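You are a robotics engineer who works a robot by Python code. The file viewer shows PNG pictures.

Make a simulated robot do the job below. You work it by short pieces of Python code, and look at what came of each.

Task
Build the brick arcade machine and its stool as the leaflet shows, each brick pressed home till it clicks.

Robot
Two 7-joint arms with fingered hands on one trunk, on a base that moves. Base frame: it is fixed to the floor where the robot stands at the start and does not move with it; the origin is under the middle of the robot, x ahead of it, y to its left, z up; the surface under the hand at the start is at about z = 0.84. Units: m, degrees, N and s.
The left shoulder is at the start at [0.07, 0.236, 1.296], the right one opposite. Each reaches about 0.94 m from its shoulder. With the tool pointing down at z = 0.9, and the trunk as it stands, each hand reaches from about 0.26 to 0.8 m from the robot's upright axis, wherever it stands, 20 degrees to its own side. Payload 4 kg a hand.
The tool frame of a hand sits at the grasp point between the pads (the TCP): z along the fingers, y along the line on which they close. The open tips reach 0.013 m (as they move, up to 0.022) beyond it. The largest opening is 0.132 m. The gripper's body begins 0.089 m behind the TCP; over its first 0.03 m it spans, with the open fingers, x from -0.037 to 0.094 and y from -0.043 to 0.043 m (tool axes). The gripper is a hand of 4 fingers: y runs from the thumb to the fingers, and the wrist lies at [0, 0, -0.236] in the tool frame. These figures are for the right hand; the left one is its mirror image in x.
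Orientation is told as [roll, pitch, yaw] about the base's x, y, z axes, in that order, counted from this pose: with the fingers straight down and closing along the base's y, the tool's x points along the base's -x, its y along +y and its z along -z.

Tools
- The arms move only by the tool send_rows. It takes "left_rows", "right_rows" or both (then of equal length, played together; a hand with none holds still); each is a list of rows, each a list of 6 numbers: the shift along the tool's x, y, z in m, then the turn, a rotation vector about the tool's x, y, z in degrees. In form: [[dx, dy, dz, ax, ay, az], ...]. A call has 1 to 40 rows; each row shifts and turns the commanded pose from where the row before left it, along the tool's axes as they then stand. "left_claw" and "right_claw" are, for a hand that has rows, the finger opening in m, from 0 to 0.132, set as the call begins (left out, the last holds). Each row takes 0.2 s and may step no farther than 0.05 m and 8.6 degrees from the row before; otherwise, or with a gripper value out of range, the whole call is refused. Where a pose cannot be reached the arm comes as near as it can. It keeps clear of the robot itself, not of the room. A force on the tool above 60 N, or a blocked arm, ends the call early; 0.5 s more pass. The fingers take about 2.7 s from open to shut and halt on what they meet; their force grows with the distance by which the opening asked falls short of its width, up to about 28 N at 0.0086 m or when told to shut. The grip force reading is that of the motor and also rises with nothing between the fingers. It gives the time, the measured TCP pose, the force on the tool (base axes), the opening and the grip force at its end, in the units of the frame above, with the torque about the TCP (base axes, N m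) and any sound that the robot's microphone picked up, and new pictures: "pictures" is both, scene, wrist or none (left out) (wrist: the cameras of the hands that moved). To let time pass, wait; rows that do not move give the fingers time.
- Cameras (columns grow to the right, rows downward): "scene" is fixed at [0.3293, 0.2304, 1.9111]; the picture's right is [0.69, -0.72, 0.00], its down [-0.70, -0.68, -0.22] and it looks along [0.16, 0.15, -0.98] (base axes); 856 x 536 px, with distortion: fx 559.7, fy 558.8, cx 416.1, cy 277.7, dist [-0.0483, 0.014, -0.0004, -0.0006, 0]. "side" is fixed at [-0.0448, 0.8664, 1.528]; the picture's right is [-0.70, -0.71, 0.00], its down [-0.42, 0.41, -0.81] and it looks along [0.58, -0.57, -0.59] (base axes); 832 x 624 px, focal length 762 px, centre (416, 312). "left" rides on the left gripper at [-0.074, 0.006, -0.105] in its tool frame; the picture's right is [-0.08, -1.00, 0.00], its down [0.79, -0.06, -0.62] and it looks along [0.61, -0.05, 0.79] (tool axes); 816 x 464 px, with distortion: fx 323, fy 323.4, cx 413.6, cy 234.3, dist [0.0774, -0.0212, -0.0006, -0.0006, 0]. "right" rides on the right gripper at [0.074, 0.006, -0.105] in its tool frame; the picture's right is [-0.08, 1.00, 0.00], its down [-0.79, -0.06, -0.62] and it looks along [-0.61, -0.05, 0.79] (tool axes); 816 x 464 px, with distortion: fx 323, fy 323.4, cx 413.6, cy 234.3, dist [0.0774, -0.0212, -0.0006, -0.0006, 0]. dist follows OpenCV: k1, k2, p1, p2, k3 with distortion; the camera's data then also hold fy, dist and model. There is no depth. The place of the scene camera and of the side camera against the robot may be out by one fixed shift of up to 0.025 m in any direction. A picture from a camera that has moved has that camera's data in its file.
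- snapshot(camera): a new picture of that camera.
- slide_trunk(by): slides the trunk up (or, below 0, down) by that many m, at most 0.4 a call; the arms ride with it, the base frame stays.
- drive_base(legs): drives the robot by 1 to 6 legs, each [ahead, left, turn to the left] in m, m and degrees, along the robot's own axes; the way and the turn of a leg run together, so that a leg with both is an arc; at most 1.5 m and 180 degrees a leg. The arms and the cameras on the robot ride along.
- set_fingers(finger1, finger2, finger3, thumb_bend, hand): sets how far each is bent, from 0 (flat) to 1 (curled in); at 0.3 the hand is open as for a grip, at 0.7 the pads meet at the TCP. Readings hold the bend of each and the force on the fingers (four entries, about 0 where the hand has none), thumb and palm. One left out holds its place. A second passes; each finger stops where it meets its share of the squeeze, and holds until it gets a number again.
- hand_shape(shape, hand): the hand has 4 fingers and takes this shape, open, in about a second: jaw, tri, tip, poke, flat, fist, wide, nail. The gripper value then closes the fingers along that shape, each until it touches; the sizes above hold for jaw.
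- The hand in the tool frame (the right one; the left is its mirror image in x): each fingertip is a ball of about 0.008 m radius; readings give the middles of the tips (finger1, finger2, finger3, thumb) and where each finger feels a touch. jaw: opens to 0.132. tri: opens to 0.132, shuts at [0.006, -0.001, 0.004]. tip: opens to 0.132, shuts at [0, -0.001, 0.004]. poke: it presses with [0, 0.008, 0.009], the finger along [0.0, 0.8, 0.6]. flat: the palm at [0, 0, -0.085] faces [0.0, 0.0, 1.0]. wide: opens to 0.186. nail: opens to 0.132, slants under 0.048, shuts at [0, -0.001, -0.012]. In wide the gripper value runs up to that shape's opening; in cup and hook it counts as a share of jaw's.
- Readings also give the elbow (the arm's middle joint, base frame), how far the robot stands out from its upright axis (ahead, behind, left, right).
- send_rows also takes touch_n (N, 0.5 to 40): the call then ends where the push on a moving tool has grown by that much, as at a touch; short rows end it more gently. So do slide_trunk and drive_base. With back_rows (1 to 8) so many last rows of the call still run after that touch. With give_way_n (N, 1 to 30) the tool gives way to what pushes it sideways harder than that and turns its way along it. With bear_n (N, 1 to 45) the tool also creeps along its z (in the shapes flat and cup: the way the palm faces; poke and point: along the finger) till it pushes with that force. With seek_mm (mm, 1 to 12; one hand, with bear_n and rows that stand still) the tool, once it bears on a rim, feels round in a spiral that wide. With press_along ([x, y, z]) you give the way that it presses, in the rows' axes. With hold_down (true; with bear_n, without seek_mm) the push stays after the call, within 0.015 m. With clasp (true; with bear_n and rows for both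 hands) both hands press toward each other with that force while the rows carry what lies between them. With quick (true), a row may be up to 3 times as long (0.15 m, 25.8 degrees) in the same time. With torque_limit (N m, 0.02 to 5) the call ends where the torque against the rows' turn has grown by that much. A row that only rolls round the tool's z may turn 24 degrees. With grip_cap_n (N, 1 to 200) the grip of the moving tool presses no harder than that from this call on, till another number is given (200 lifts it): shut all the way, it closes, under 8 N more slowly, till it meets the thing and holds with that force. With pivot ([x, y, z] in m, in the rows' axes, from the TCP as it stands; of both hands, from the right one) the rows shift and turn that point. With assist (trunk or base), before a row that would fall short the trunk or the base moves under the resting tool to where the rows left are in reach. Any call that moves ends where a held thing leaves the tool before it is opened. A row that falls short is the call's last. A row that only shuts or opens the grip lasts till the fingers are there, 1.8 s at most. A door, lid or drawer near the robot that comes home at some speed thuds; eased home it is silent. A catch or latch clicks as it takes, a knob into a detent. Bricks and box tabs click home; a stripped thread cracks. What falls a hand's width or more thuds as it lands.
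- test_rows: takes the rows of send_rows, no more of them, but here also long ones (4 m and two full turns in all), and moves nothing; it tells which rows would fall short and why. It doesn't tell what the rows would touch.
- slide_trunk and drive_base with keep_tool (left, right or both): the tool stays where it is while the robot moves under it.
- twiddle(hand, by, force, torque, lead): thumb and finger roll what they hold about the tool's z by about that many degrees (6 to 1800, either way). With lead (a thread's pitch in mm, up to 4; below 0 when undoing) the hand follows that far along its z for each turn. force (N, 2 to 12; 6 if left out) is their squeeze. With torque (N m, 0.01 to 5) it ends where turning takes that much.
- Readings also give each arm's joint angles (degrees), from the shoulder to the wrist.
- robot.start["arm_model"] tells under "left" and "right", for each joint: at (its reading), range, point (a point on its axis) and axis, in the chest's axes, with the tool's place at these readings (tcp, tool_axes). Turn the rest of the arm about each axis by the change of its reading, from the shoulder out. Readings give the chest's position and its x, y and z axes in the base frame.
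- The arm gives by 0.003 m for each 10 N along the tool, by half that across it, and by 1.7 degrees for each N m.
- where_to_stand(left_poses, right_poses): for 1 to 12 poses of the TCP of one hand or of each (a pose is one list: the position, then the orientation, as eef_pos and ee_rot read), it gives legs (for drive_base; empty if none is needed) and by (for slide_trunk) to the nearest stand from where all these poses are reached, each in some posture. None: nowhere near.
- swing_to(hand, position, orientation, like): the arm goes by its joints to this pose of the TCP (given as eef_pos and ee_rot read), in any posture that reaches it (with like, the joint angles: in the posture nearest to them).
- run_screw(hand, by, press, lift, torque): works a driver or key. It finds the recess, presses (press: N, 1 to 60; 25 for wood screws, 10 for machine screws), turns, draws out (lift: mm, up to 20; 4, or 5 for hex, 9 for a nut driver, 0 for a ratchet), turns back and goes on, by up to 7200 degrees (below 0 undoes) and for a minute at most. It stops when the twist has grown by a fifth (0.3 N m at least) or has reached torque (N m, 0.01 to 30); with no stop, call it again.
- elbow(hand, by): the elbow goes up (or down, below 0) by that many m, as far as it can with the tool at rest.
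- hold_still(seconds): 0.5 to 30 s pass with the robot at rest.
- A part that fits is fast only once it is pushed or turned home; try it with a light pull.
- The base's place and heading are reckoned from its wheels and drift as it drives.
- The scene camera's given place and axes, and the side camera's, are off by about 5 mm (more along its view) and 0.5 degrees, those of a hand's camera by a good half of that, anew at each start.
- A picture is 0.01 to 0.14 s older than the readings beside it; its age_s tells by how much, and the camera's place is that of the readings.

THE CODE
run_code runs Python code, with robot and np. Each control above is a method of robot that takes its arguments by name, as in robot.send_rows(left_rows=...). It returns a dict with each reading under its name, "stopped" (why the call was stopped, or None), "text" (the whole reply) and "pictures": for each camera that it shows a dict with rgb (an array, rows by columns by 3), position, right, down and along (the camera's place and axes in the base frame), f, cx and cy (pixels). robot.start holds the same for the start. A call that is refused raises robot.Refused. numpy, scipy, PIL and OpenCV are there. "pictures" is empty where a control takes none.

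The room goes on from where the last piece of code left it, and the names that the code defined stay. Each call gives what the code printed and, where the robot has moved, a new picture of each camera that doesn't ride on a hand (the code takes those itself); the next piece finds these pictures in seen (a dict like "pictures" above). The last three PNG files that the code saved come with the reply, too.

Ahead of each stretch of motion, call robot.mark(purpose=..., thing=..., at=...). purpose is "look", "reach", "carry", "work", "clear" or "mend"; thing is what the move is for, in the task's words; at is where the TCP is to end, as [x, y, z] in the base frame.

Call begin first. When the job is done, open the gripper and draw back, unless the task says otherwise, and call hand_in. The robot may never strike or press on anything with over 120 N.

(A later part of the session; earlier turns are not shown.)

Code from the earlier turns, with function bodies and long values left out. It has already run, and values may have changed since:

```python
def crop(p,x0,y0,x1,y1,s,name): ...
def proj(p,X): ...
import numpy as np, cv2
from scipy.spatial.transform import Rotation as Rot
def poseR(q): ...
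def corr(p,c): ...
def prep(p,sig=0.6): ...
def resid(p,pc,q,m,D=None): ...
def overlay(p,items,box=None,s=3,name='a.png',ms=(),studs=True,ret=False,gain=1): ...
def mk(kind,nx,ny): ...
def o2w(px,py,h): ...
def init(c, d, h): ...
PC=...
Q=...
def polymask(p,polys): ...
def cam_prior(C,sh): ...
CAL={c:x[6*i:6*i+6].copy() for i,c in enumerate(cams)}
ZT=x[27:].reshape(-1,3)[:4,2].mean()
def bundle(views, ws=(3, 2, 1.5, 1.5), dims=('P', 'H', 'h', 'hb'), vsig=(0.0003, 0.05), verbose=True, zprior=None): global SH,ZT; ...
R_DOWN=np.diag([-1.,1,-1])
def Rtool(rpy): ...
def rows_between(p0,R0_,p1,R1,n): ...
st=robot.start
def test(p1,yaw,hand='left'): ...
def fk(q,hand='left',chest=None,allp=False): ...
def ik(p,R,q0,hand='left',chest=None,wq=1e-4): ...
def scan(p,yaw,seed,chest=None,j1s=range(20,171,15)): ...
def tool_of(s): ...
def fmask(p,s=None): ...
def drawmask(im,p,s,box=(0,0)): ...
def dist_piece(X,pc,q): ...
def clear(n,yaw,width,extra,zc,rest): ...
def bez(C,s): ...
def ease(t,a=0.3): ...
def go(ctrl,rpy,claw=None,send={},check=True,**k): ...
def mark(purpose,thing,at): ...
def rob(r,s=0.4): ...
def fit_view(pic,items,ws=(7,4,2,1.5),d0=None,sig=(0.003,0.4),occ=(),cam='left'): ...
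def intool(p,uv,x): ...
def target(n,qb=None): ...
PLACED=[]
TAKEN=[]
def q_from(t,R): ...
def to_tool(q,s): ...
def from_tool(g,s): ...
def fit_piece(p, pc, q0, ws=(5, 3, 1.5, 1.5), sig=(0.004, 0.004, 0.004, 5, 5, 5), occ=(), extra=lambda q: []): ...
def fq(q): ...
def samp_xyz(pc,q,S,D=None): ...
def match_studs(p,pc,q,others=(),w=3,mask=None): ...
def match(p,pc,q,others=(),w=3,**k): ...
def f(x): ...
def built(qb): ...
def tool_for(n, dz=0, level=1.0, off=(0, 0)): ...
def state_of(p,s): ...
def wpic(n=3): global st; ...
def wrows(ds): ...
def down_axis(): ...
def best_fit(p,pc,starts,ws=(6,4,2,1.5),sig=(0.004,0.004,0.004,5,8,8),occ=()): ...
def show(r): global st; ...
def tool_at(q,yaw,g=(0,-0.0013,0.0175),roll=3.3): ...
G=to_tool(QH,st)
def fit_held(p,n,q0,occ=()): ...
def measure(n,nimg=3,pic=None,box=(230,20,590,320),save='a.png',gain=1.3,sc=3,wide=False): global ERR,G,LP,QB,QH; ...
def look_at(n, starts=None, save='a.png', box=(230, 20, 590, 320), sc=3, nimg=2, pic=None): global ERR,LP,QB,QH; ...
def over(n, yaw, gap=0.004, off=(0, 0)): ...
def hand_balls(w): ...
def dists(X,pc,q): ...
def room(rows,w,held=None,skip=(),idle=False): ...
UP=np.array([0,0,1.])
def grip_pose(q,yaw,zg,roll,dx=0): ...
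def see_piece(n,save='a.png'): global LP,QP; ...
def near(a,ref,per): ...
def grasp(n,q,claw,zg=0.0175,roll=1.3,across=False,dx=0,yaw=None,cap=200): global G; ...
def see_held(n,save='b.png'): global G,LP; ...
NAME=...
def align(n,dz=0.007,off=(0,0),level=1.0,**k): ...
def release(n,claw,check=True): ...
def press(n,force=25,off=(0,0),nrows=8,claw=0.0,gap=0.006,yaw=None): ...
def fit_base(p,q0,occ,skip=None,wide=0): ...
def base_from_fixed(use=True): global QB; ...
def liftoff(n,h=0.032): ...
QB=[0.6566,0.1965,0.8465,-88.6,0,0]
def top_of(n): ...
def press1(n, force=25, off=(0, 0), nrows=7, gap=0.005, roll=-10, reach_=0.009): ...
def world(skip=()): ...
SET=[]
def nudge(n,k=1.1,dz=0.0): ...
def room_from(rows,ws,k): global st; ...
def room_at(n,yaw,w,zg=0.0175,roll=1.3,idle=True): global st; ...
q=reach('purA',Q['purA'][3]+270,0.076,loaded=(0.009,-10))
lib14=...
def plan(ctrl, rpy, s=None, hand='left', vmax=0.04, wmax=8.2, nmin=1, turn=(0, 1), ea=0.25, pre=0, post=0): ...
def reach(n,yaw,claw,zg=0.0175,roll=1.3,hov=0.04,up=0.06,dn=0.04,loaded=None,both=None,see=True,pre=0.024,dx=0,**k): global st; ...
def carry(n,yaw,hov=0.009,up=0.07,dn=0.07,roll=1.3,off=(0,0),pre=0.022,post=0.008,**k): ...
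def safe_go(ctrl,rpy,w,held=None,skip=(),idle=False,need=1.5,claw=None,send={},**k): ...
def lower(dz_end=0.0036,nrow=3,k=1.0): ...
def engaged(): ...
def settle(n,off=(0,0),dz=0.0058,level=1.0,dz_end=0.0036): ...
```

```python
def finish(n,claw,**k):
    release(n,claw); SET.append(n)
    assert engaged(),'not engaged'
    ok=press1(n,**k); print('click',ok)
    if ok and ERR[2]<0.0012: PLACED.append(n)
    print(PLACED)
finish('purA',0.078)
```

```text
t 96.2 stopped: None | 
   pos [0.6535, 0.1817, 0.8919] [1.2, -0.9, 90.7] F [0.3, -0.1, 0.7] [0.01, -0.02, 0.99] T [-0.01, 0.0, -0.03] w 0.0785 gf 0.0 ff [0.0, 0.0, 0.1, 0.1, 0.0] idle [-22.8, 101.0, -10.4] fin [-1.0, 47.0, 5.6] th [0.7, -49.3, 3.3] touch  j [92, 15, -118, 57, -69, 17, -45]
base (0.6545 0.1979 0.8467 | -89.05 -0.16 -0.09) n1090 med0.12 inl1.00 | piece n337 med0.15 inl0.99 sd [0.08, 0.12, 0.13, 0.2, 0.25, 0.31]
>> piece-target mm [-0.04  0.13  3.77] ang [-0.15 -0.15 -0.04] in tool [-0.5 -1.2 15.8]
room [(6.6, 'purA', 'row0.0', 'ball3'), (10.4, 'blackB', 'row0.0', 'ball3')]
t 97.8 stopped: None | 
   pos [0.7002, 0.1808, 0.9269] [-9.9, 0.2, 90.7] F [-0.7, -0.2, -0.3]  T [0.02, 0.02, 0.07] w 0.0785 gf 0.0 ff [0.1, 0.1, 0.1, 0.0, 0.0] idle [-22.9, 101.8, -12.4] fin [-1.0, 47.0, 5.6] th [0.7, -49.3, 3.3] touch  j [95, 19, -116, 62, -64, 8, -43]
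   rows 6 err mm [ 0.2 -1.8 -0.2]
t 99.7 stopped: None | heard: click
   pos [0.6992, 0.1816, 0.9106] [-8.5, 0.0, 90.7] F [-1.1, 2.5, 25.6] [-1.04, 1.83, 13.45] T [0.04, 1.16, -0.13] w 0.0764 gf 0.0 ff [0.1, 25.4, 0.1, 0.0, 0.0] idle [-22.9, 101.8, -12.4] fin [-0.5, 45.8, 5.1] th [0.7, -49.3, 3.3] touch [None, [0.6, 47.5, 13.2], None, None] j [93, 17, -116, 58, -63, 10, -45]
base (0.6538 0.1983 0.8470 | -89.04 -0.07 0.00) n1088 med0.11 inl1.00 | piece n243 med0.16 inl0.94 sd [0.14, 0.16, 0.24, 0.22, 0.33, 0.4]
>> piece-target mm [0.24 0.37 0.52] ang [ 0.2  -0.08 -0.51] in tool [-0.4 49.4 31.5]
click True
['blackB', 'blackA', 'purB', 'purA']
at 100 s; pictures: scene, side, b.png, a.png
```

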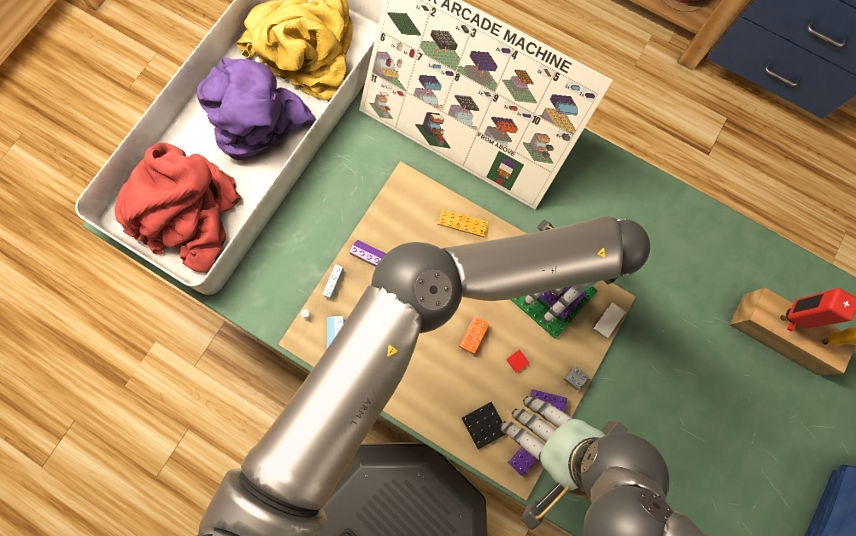

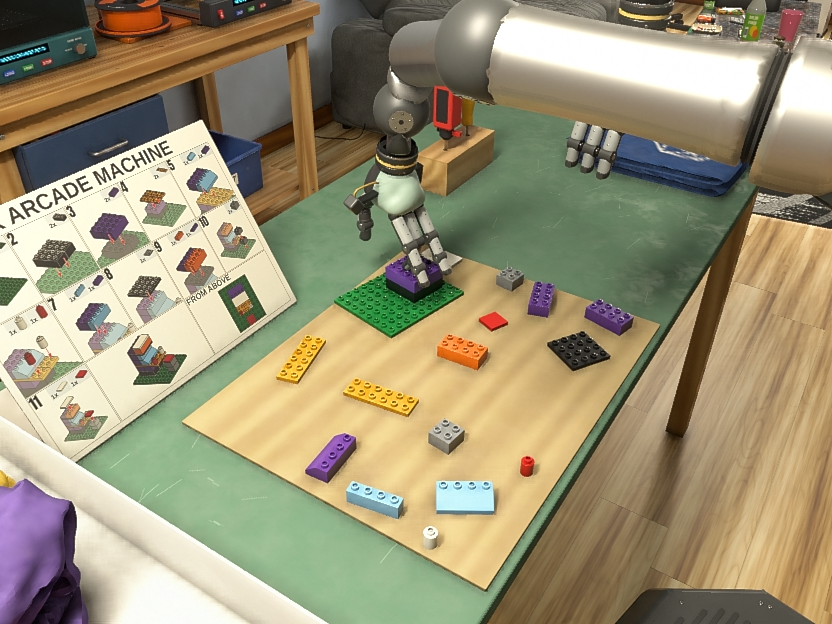

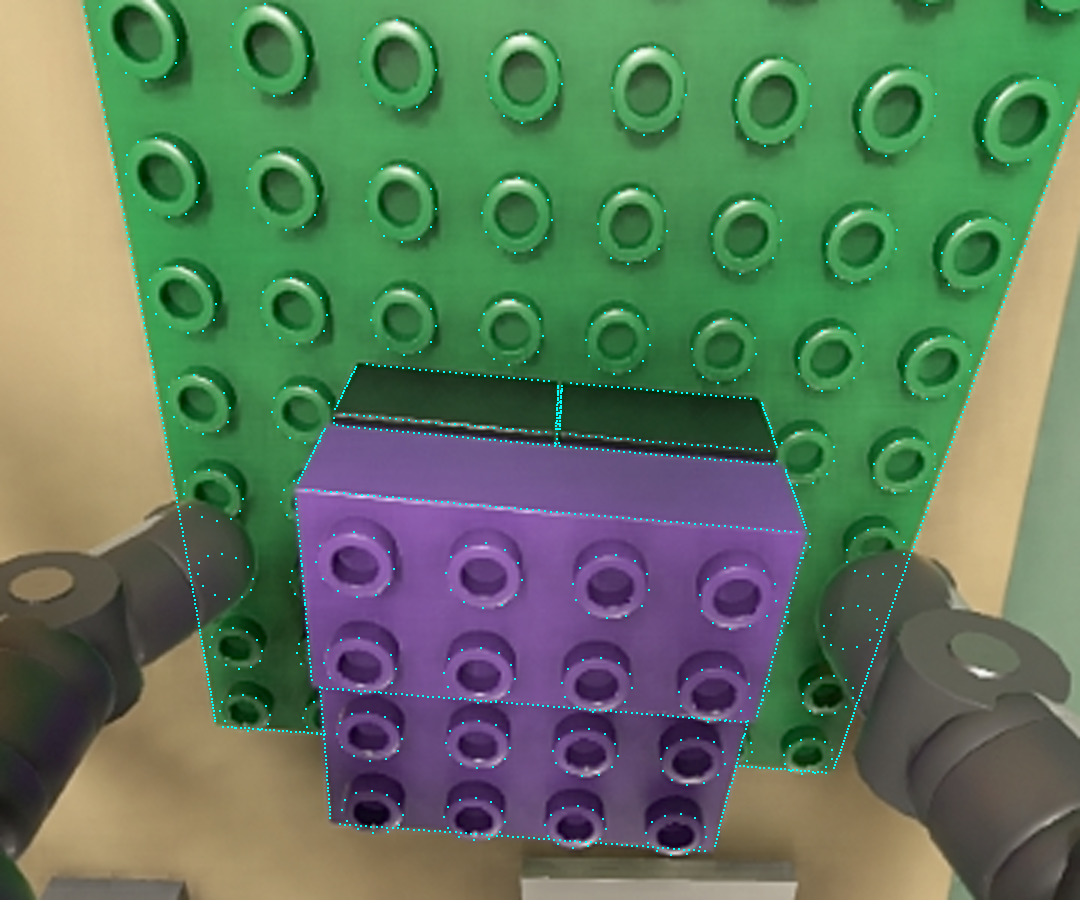

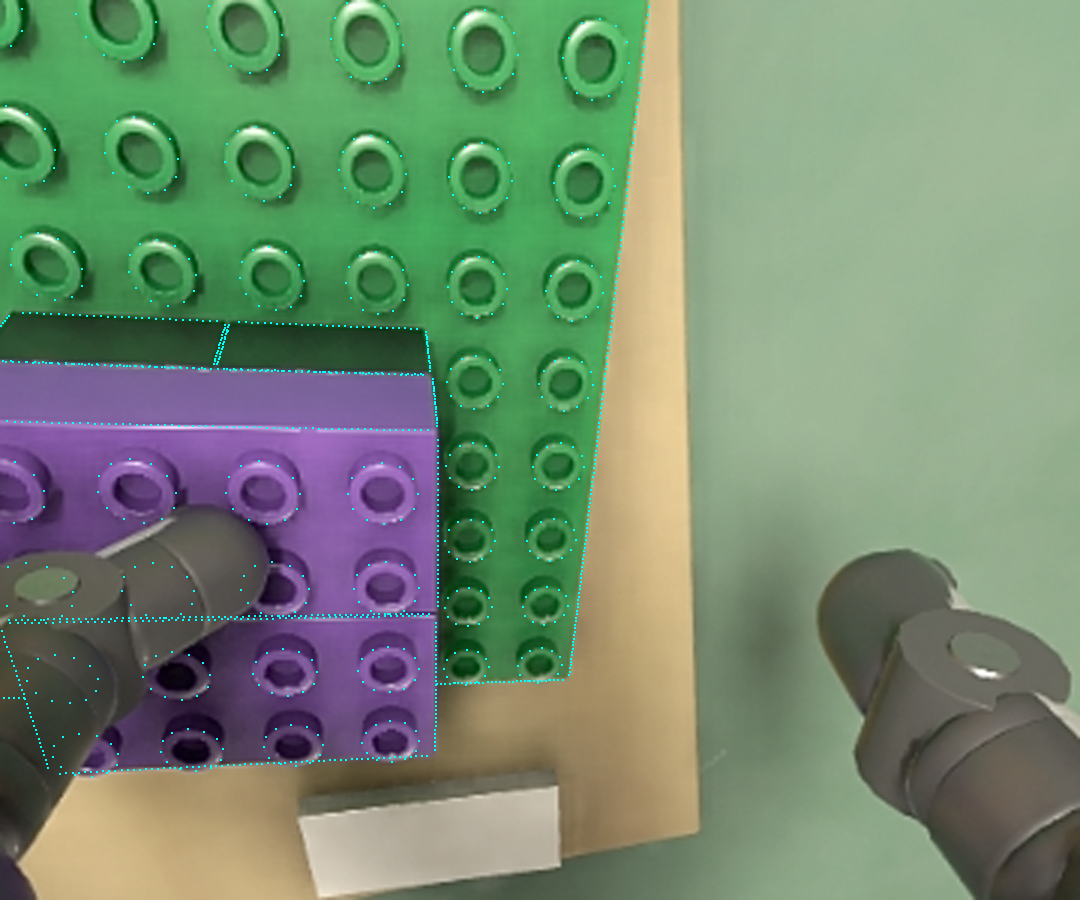

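```python
print(room_at('yelA',Q['yelA'][3]+90,0.11,zg=0.0135,roll=0))
q=reach('yelA',Q['yelA'][3]+90,0.110,zg=0.0135,roll=0,hov=0.035,loaded=(0.011,-10))
base_from_fixed(); print(st['left_fingertips'])
```

```text
[(np.float64(55.6), 'base', 'row0.0', 'ball3'), (np.float64(56.1), 'yelB', 'row0.0', 'ball19'), (np.float64(75.1), 'pslope', 'row0.0', 'ball9')]
room after row 3 [(25.3, 'yelA', 'row9.8', 'ball0'), (29.5, 'purA', 'row0.0', 'ball0'), (40.3, 'purB', 'row0.0', 'ball0')]
t 103.6 stopped: None | 
   pos [0.6406, 0.3997, 0.8929] [-0.1, 0.0, 27.5] F [0.2, -0.1, -0.3]  T [0.01, 0.0, 0.0] w 0.1115 gf 0.2 ff [0.0, 0.0, 0.0, 0.0, 0.0] idle [-22.9, 101.8, -12.4] fin [-0.4, 63.3, 4.8] th [0.1, -65.3, 3.5] touch  j [95, 36, -124, 59, -65, 19, -127]
   rows 14 err mm [ 2.5 -0.9 -1.9]
piece yelA (0.6394 0.4003 0.8470 | -62.36 -0.05 0.04) moved mm [1.1 0.2 0.7] yaw -0.06 {'n': 419, 'med': 0.09, 'inl': 1.0, 'sd': array([0.09, 0.06, 0.17, 0.1 , 0.14, 0.14])}
   scene (0.6517 0.1957 0.8468 | -89.84) 136 0.88
   side (0.6524 0.1964 0.8468 | -89.93) 146 0.86
   work moved mm [-1.4 -2. ] deg -0.9
[[-0.0229, 0.1018, -0.0124], [-0.0004, 0.0633, 0.0048], [0.0234, 0.1033, -0.0115], [0.0001, -0.0653, 0.0035]]
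at 104 s; pictures: scene, side, a.png
```

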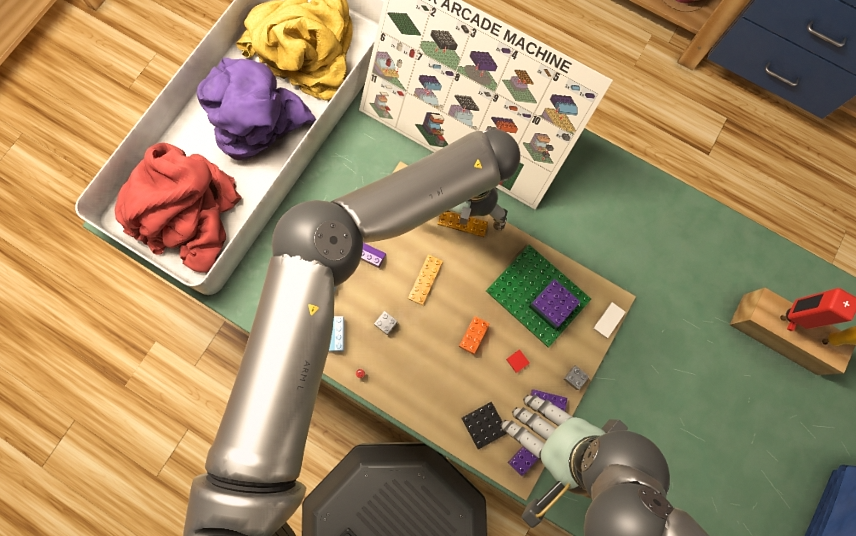

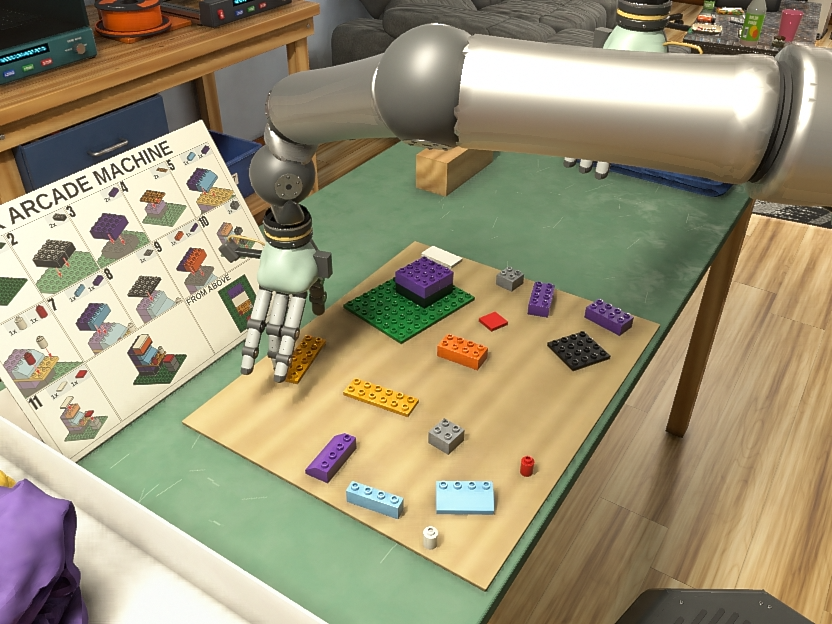

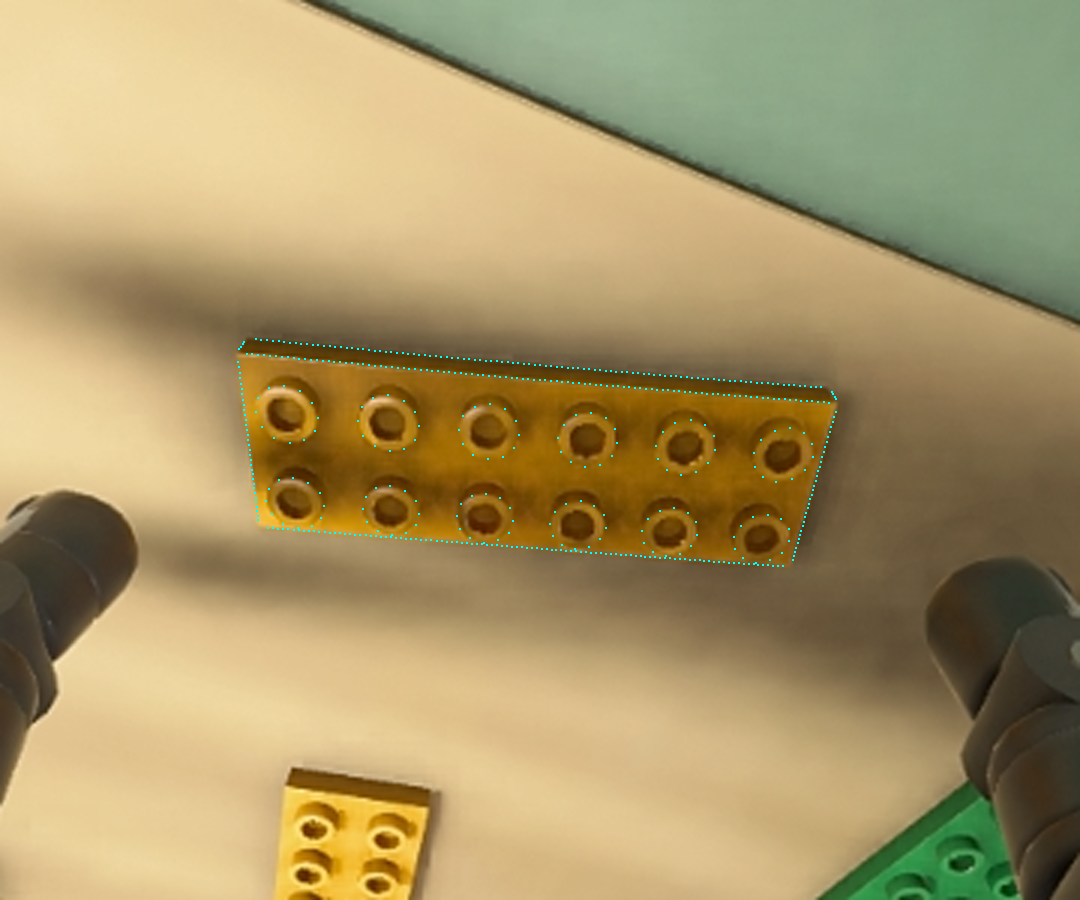

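```python
def base_from_fixed(use=True,grid=(0,),save=None):
    global QB
    out=[]
    for c in ('scene','side'):
        p=dict(robot.snapshot(camera=c)['pictures'][c]); prep(p); p=corr(p,CAL[c]); best=None
        for dx in grid:
            for dy in grid:
                try:
                    q=[QB[0]+dx,QB[1]+dy,ZT+0.0005,QB[3]]
                    for ws in ((7,5,3),(3,1.5)): q,i,m=fit_piece(p,PC['base'],q[:4],ws=ws,sig=(0.01,0.01,1e-5,3,0.001,0.001),extra=built)
                    if best is None or i['n']*i['inl']>best[0]: best=(i['n']*i['inl'],q,i)
                except ValueError: pass
        if best: print('  ',c,fq(best[1][:4]),best[2]['n'],best[2]['inl'],best[2]['med']); out.append(best+(p,))
    sc,q,i,p=max(out,key=lambda a:a[0])
    if i['inl']<0.93 and len(grid)==1: return base_from_fixed(use,(0,-0.012,0.012),save)
    if save:
        u=proj(p,np.array(q[:3])).astype(int); overlay(p,[(PC['base'],q)]+built(q),(u[0]-80,u[1]-90,u[0]+80,u[1]+60),5,save)
    if use and i['inl']>=0.9: print('   work moved mm',np.round((np.array(q[:2])-QB[:2])*1e3,1),'deg %.1f'%(q[3]-QB[3])); QB=[q[0]+0.001,q[1],0.8472,q[3],0,0]
base_from_fixed(grid=(0,-0.012,0.012),save='a.png')
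```

```text
scene (0.6328 0.1957 0.8468 | -89.49) 168 0.97 0.09
   side (0.6323 0.1963 0.8468 | -89.54) 176 0.96 0.09
   work moved mm [-21.1  -0.1] deg 0.4
at 104 s; pictures: a.png
```

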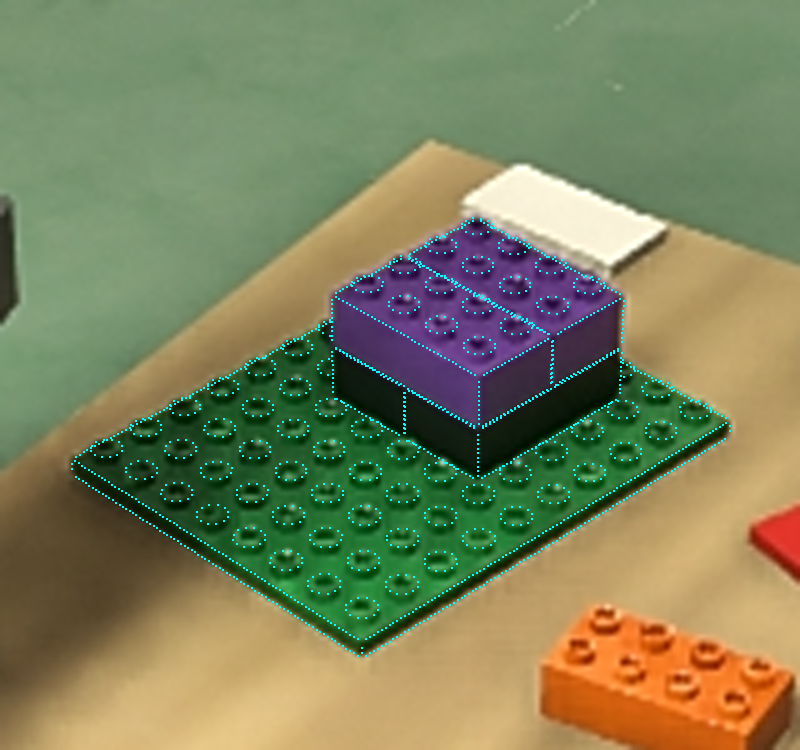

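```python
def grasp_flat(n,q,claw,cap=10,across=False,bear=2,zg=0.0158,roll=0,dx=0):
    global G
    y0=st['left_ee_rot'][2]; y0+=360*(y0<-60)
    yaw=near(q[3]+(0 if across else 90),y0,90 if PC[n]['nx']==PC[n]['ny'] else 180)
    T,rpy=grip_pose(q,yaw,zg,roll,dx); p0=np.array(st['left_eef_pos'])
    safe_go([[T[0],T[1],(p0[2]+T[2])/2],T],rpy,st['left_gripper_width'],skip=(n,),vmax=0.012,nmin=4)
    show(robot.send_rows(left_rows=[[0]*6]*3,bear_n=bear))
    G=to_tool(q,st); see_held(n,None)
    show(robot.send_rows(left_rows=[[0]*6]*4,left_claw=float(claw),grip_cap_n=cap,bear_n=bear)); TAKEN.append(n)
    see_held(n)
grasp_flat('yelA',q,0.070)
```

```text
room [(57.1, 'base', 'row3.8', 'ball3'), (68.4, 'yelB', 'row3.8', 'ball10')]
t 104.8 stopped: None | 
   pos [0.6379, 0.4, 0.8611] [0.0, 0.1, 27.5] F [-0.6, 0.6, 0.4]  T [-0.03, -0.02, 0.01] w 0.1115 gf 0.1 ff [0.0, 0.0, 0.1, 0.0, 0.0] idle [-22.9, 101.8, -12.4] fin [-0.4, 63.3, 4.8] th [0.1, -65.3, 3.5] touch  j [91, 35, -124, 56, -62, 19, -127]
   rows 4 err mm [-1.3 -0.7 -1.7]
t 105.9 stopped: None | 
   pos [0.6379, 0.4004, 0.8593] [-0.1, 0.0, 27.5] F [0.6, -0.9, 0.2] [0.27, 0.07, 0.26] T [0.0, -0.02, -0.02] w 0.1115 gf 0.1 ff [0.0, 0.1, 0.0, 0.1, 0.0] idle [-22.9, 101.8, -12.4] fin [-0.4, 63.3, 4.8] th [0.1, -65.3, 3.5] touch  j [91, 35, -124, 56, -61, 19, -127]
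held (0.6385 0.3996 0.8470 | -62.28 -0.11 0.18) {'n': 452, 'med': 0.12, 'inl': 1.0, 'sd': array([0.09, 0.06, 0.12, 0.15, 0.24, 0.24])} in tool [-0.3 -0.7 12.7]
t 107.4 stopped: None | 
   pos [0.6389, 0.401, 0.8613] [0.1, -0.1, 27.7] F [-1.8, 1.3, 5.5] [-0.43, 0.6, 4.52] T [0.02, 0.03, 0.03] w 0.0749 gf 8.3 ff [0.1, 8.7, 0.0, 0.1, 4.0] idle [-23.1, 96.3, -6.8] fin [-0.4, 41.0, 4.6] th [0.5, -50.9, 3.6] touch [None, [-0.1, 43.2, 12.0], None, [-0.5, -49.6, 8.0]] j [91, 35, -124, 56, -62, 19, -127]
held (0.6410 0.3976 0.8470 | -62.13 -0.41 0.25) {'n': 373, 'med': 0.12, 'inl': 0.98, 'sd': array([0.13, 0.09, 0.2 , 0.23, 0.38, 0.3 ])} in tool [-0.2 -4.7 15. ]
at 107 s; pictures: scene, side, b.png
```

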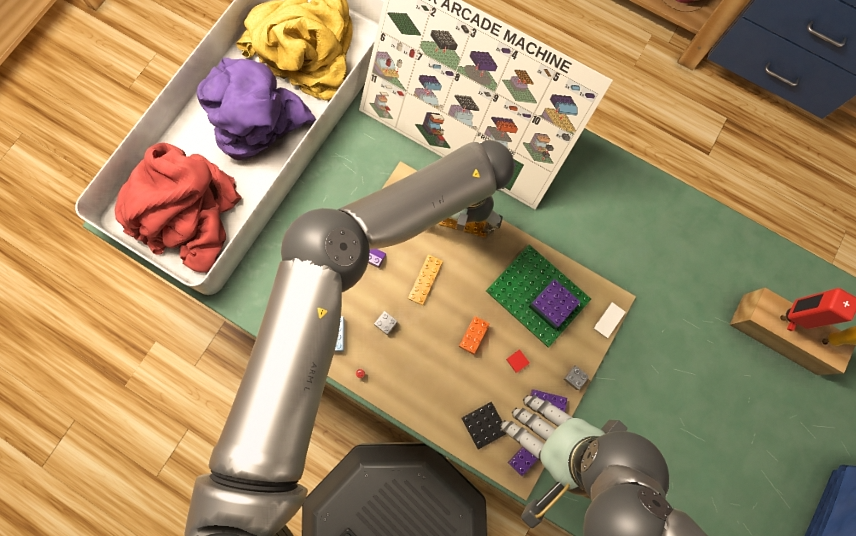

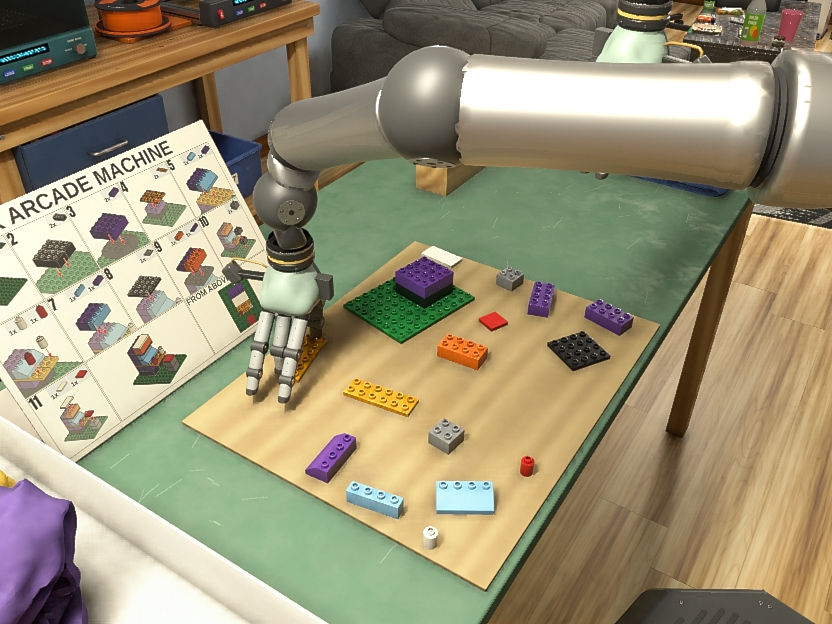

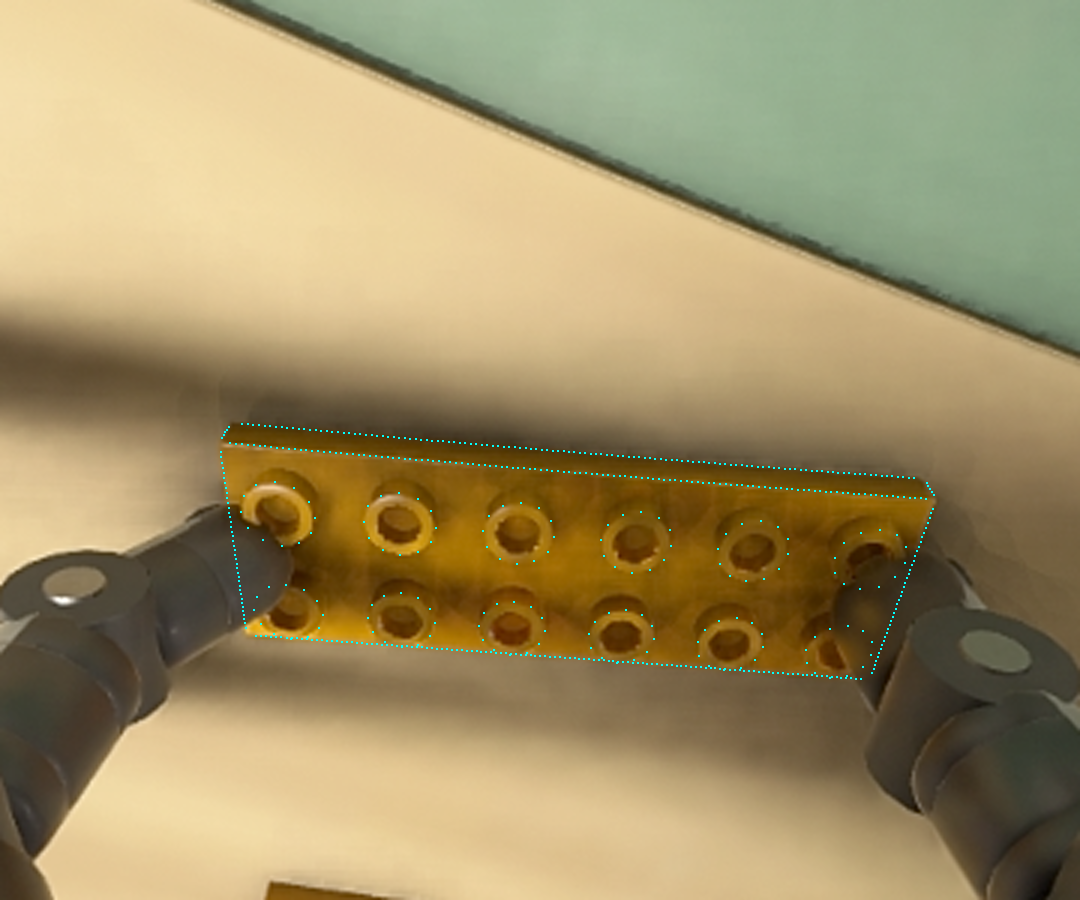

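```python
show(robot.send_rows(left_rows=[[0]*6]*4,left_claw=0.058,grip_cap_n=18))
see_held('yelA',None)
crop((255*(LP['rgb']/255.)**0.6).astype(np.uint8),220,130,620,290,4,'a.png')
```

```text
t 108.7 stopped: None | 
   pos [0.639, 0.4009, 0.8616] [-0.1, -0.1, 27.6] F [-1.8, 2.4, 7.6] [-1.71, 2.28, 6.38] T [-0.04, -0.01, -0.03] w 0.0707 gf 18.3 ff [0.0, 16.3, 0.0, 0.0, 15.8] idle [-22.4, 81.2, 1.9] fin [-0.4, 41.0, 4.6] th [0.2, -46.7, 3.4] touch [None, [0.5, 43.2, 12.6], None, [0.0, -47.7, 7.2]] j [91, 35, -124, 56, -62, 19, -127]
held (0.6402 0.3970 0.8472 | -62.29 -0.29 0.30) {'n': 363, 'med': 0.12, 'inl': 0.98, 'sd': array([0.12, 0.09, 0.19, 0.23, 0.38, 0.29])} in tool [-0.2 -4.6 15.3]
at 109 s; pictures: scene, side, a.png
```

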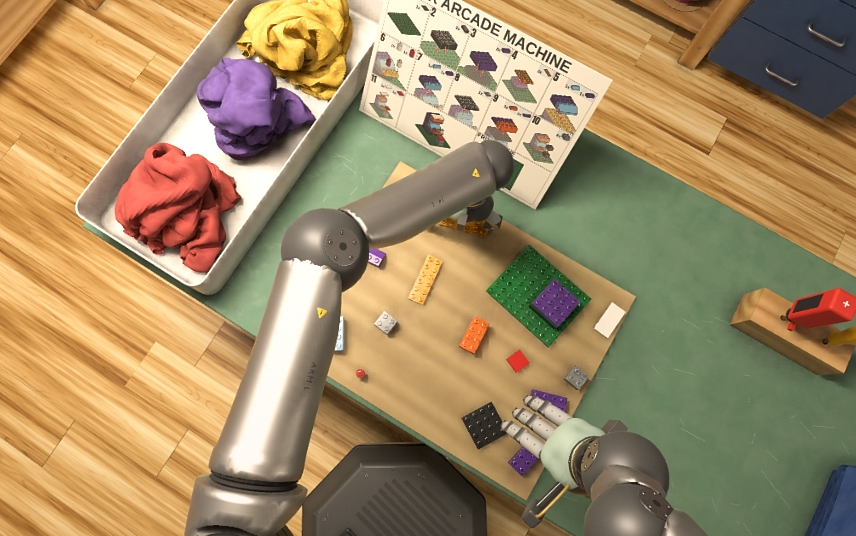

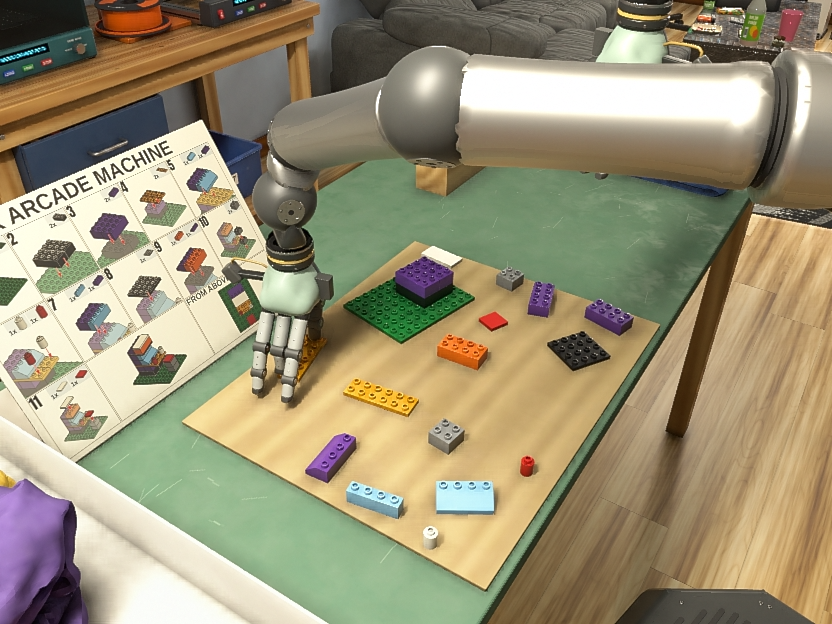

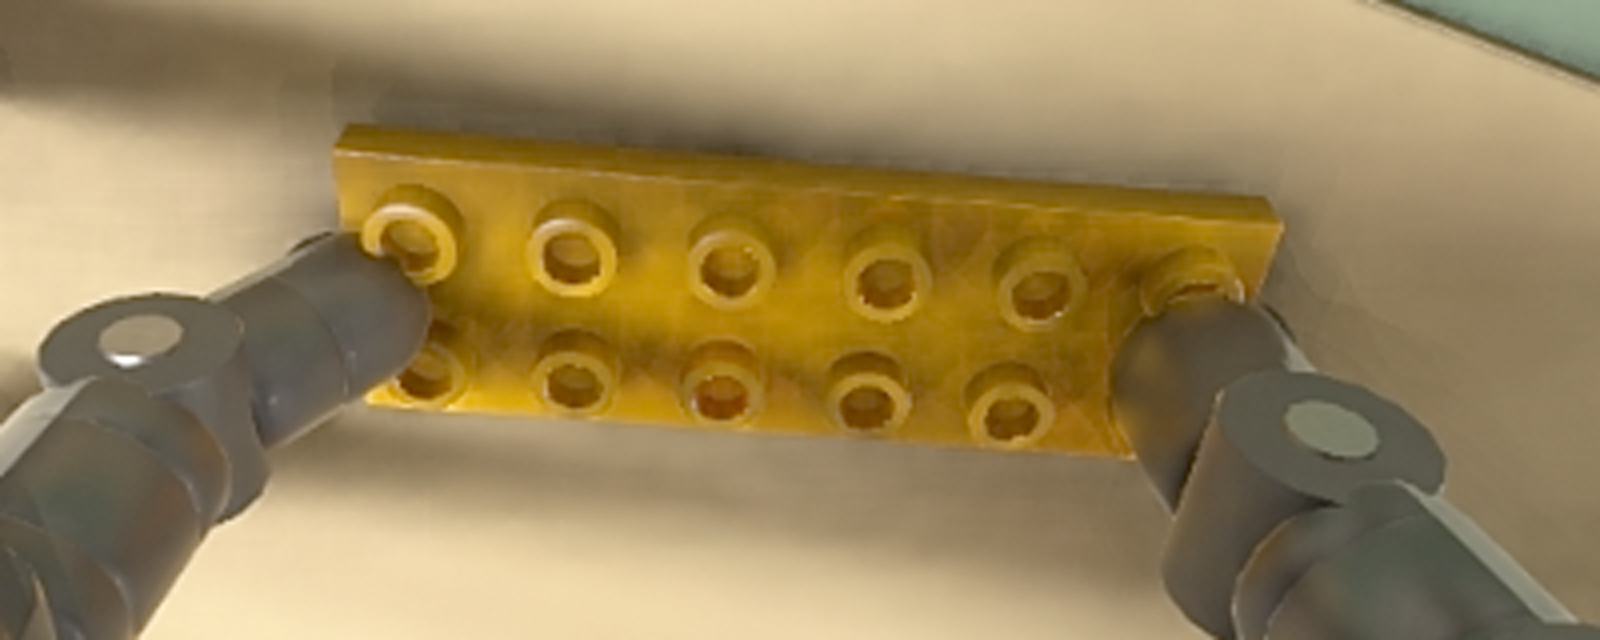

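```python
t=target('yelA',QB); mark('carry',NAME['yelA'],np.array(t[:3])+[0,0.004,0.019])
show(robot.send_rows(left_rows=wrows([[0,0,0.004],[0,0,0.005],[0,0,0.006]])))
see_held('yelA','a.png')
```

```text
t 109.8 stopped: None | 
   pos [0.6395, 0.3986, 0.8747] [-0.1, -0.1, 27.5] F [0.4, -0.3, -0.1]  T [-0.02, 0.0, 0.0] w 0.0751 gf 18.0 ff [0.0, 16.5, 0.0, 0.1, 16.9] idle [-23.4, 78.5, 3.2] fin [0.3, 39.3, 5.3] th [-0.1, -50.0, 3.6] touch [None, [0.7, 40.6, 13.9], None, [0.4, -51.8, 12.5]] j [93, 36, -124, 57, -63, 19, -127]
held (0.6426 0.3934 0.8576 | -62.52 0.75 0.26) {'n': 352, 'med': 0.12, 'inl': 0.99, 'sd': array([0.12, 0.09, 0.19, 0.24, 0.39, 0.29])} in tool [-0.2 -7.  16.4]
at 110 s; pictures: scene, side, a.png
```

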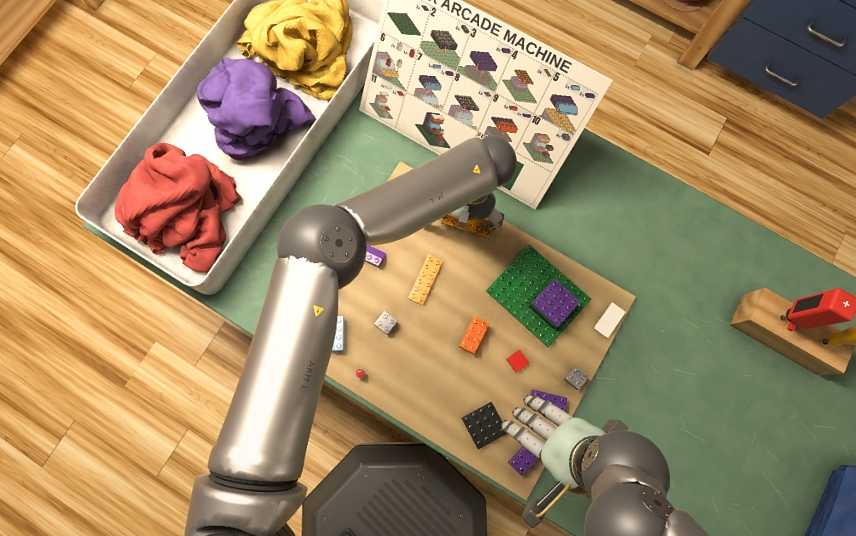

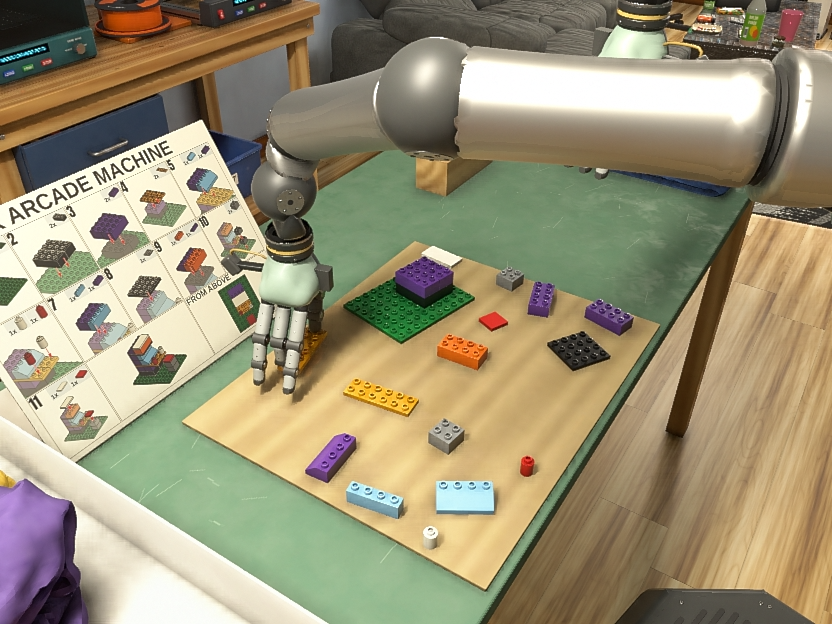

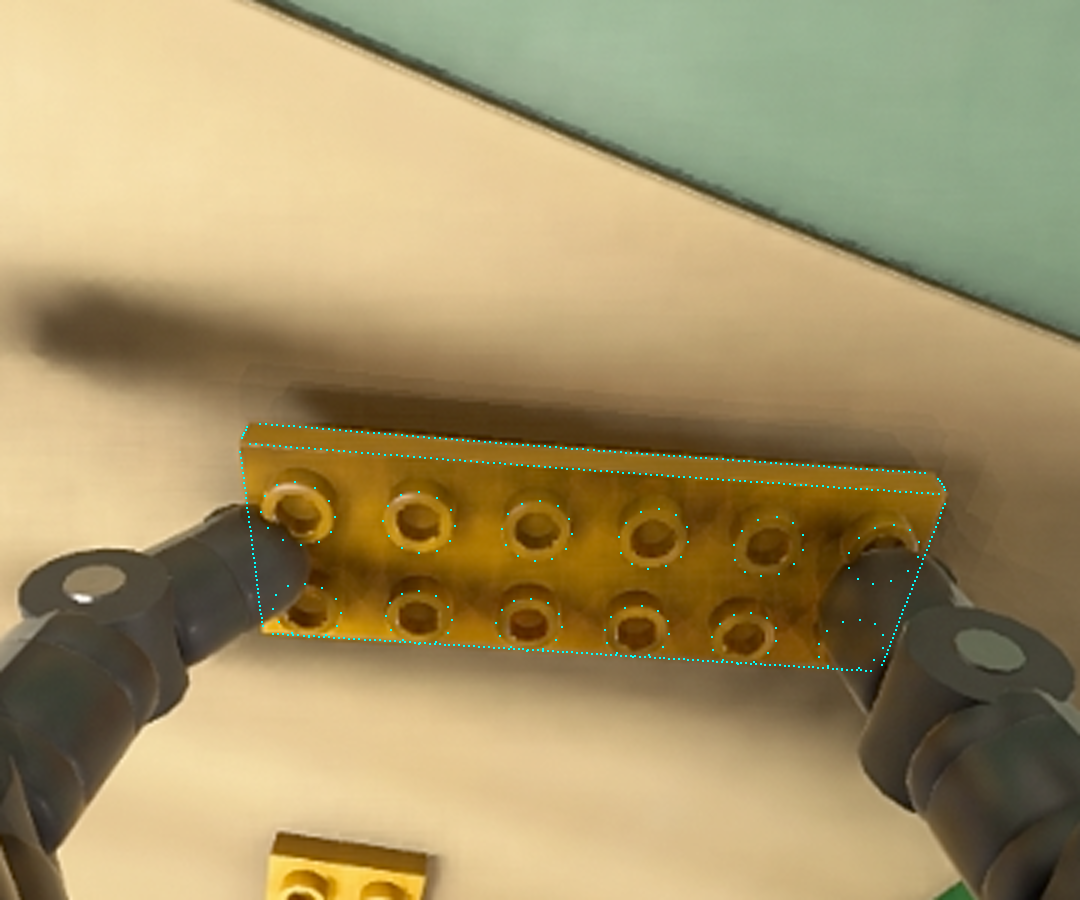

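```python
carry('yelA',0.5,hov=0.009,roll=-0.7,pre=0.01,up=0.06,dn=0.04,vmax=0.035)
```

```text
room [(4.9, 'purB', 'row10.8', 'ball32'), (5.0, 'purA', 'row10.8', 'ball26')]
t 112.4 stopped: None | 
   pos [0.6497, 0.1875, 0.9189] [-1.1, 0.2, 0.9] F [0.2, 0.0, 1.5]  T [0.05, 0.03, 0.0] w 0.0751 gf 17.9 ff [0.1, 15.7, 0.0, 0.0, 16.9] idle [-23.4, 78.5, 3.2] fin [0.3, 39.3, 5.3] th [-0.1, -50.0, 3.6] touch [None, [0.1, 41.8, 14.2], None, [0.0, -53.5, 11.9]] j [97, 19, -120, 65, -66, 18, -131]
   rows 11 err mm [ 0.5 -0.1  1.6]
base (0.6329 0.1956 0.8473 | -89.65 -0.08 0.02) n1005 med0.12 inl0.97 | held n358 med0.15 inl0.97 sd [0.14, 0.07, 0.2, 0.23, 0.37, 0.29]
>> held-target mm [ 0.19 -0.4  10.97] yaw 0.07 tilt [ 0.23 -0.1 ] | in tool mm [-0.3 -7.1 16.5]
at 112 s; pictures: scene, side, a.png
```

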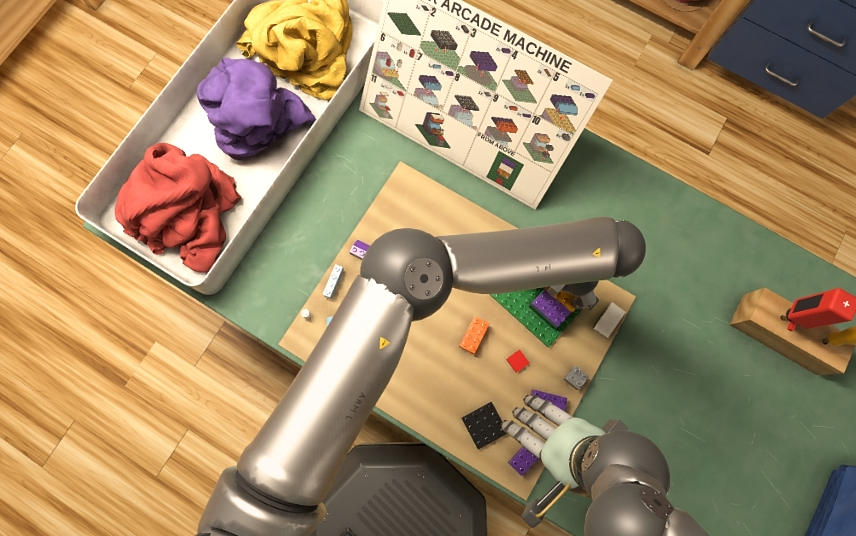

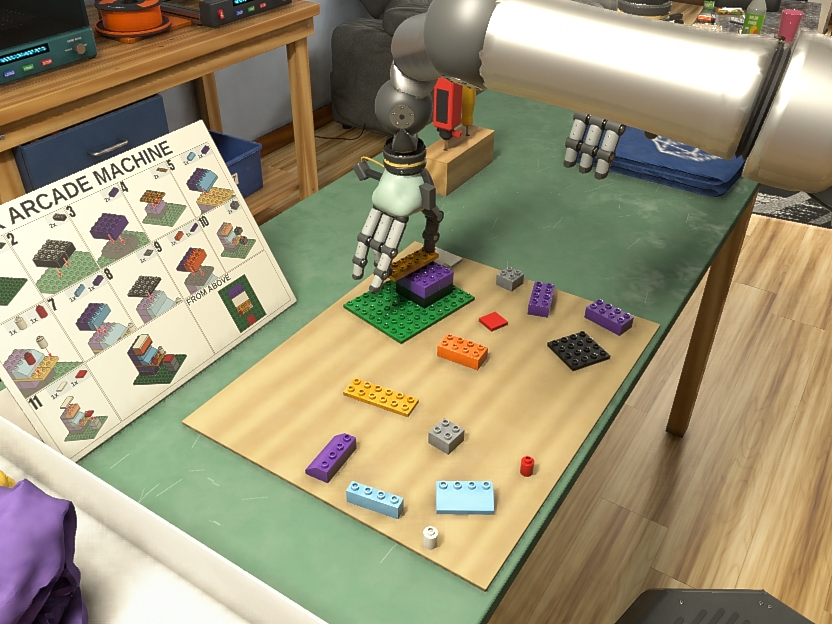

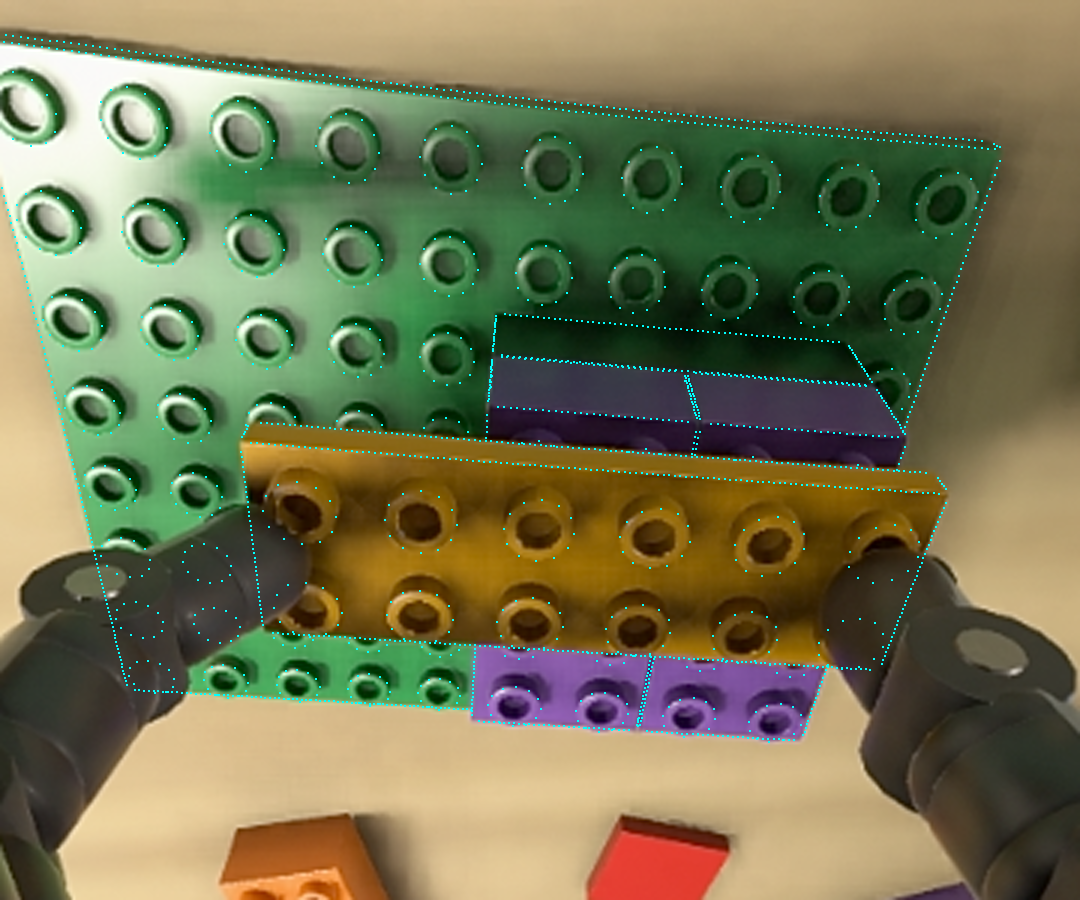

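```python
settle('yelA')
```

```text
t 113.6 stopped: None | 
   pos [0.6483, 0.1877, 0.9134] [-1.1, 0.2, 0.9] F [-0.4, 0.4, 0.0]  T [-0.01, 0.0, 0.01] w 0.0751 gf 17.2 ff [0.1, 15.6, 0.1, 0.1, 16.8] idle [-23.4, 78.5, 3.2] fin [0.3, 39.3, 5.3] th [-0.1, -50.0, 3.6] touch [None, [-0.4, 40.1, 14.5], None, [0.2, -53.1, 11.9]] j [97, 19, -120, 65, -66, 18, -131]
   rows 3 err mm [-0.5  0.5 -0.9]
base (0.6329 0.1947 0.8467 | -89.43 -0.10 -0.04) n1066 med0.12 inl0.97 | held n360 med0.17 inl0.98 sd [0.14, 0.07, 0.2, 0.23, 0.37, 0.29]
>> held-target mm [-0.66 -0.07  5.78] yaw 0.16 tilt [ 0.04 -0.1 ] | in tool mm [-0.2 -7.1 16.5]
t 114.4 stopped: None | 
   pos [0.6493, 0.1877, 0.9117] [-1.2, 0.1, 0.9] F [0.0, -0.7, -1.3]  T [-0.03, -0.02, 0.03] w 0.0751 gf 18.0 ff [0.0, 15.7, 0.1, 0.0, 16.8] idle [-23.4, 78.5, 3.2] fin [0.3, 39.3, 5.3] th [-0.1, -50.0, 3.6] touch [None, [0.5, 40.5, 13.8], None, [0.4, -52.7, 12.3]] j [96, 19, -120, 65, -66, 18, -132]
base (0.6328 0.1963 0.8476 | -89.60 -0.08 -0.04) n1087 med0.13 inl0.97 | held n358 med0.16 inl0.98 sd [0.14, 0.07, 0.2, 0.23, 0.37, 0.3]
>> held-target mm [0.07 0.75 4.15] yaw 0.16 tilt [ 0.07 -0.03] | in tool mm [-0.3 -7.1 16.5]
engaged False
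at 114 s; pictures: scene, side, a.png
```

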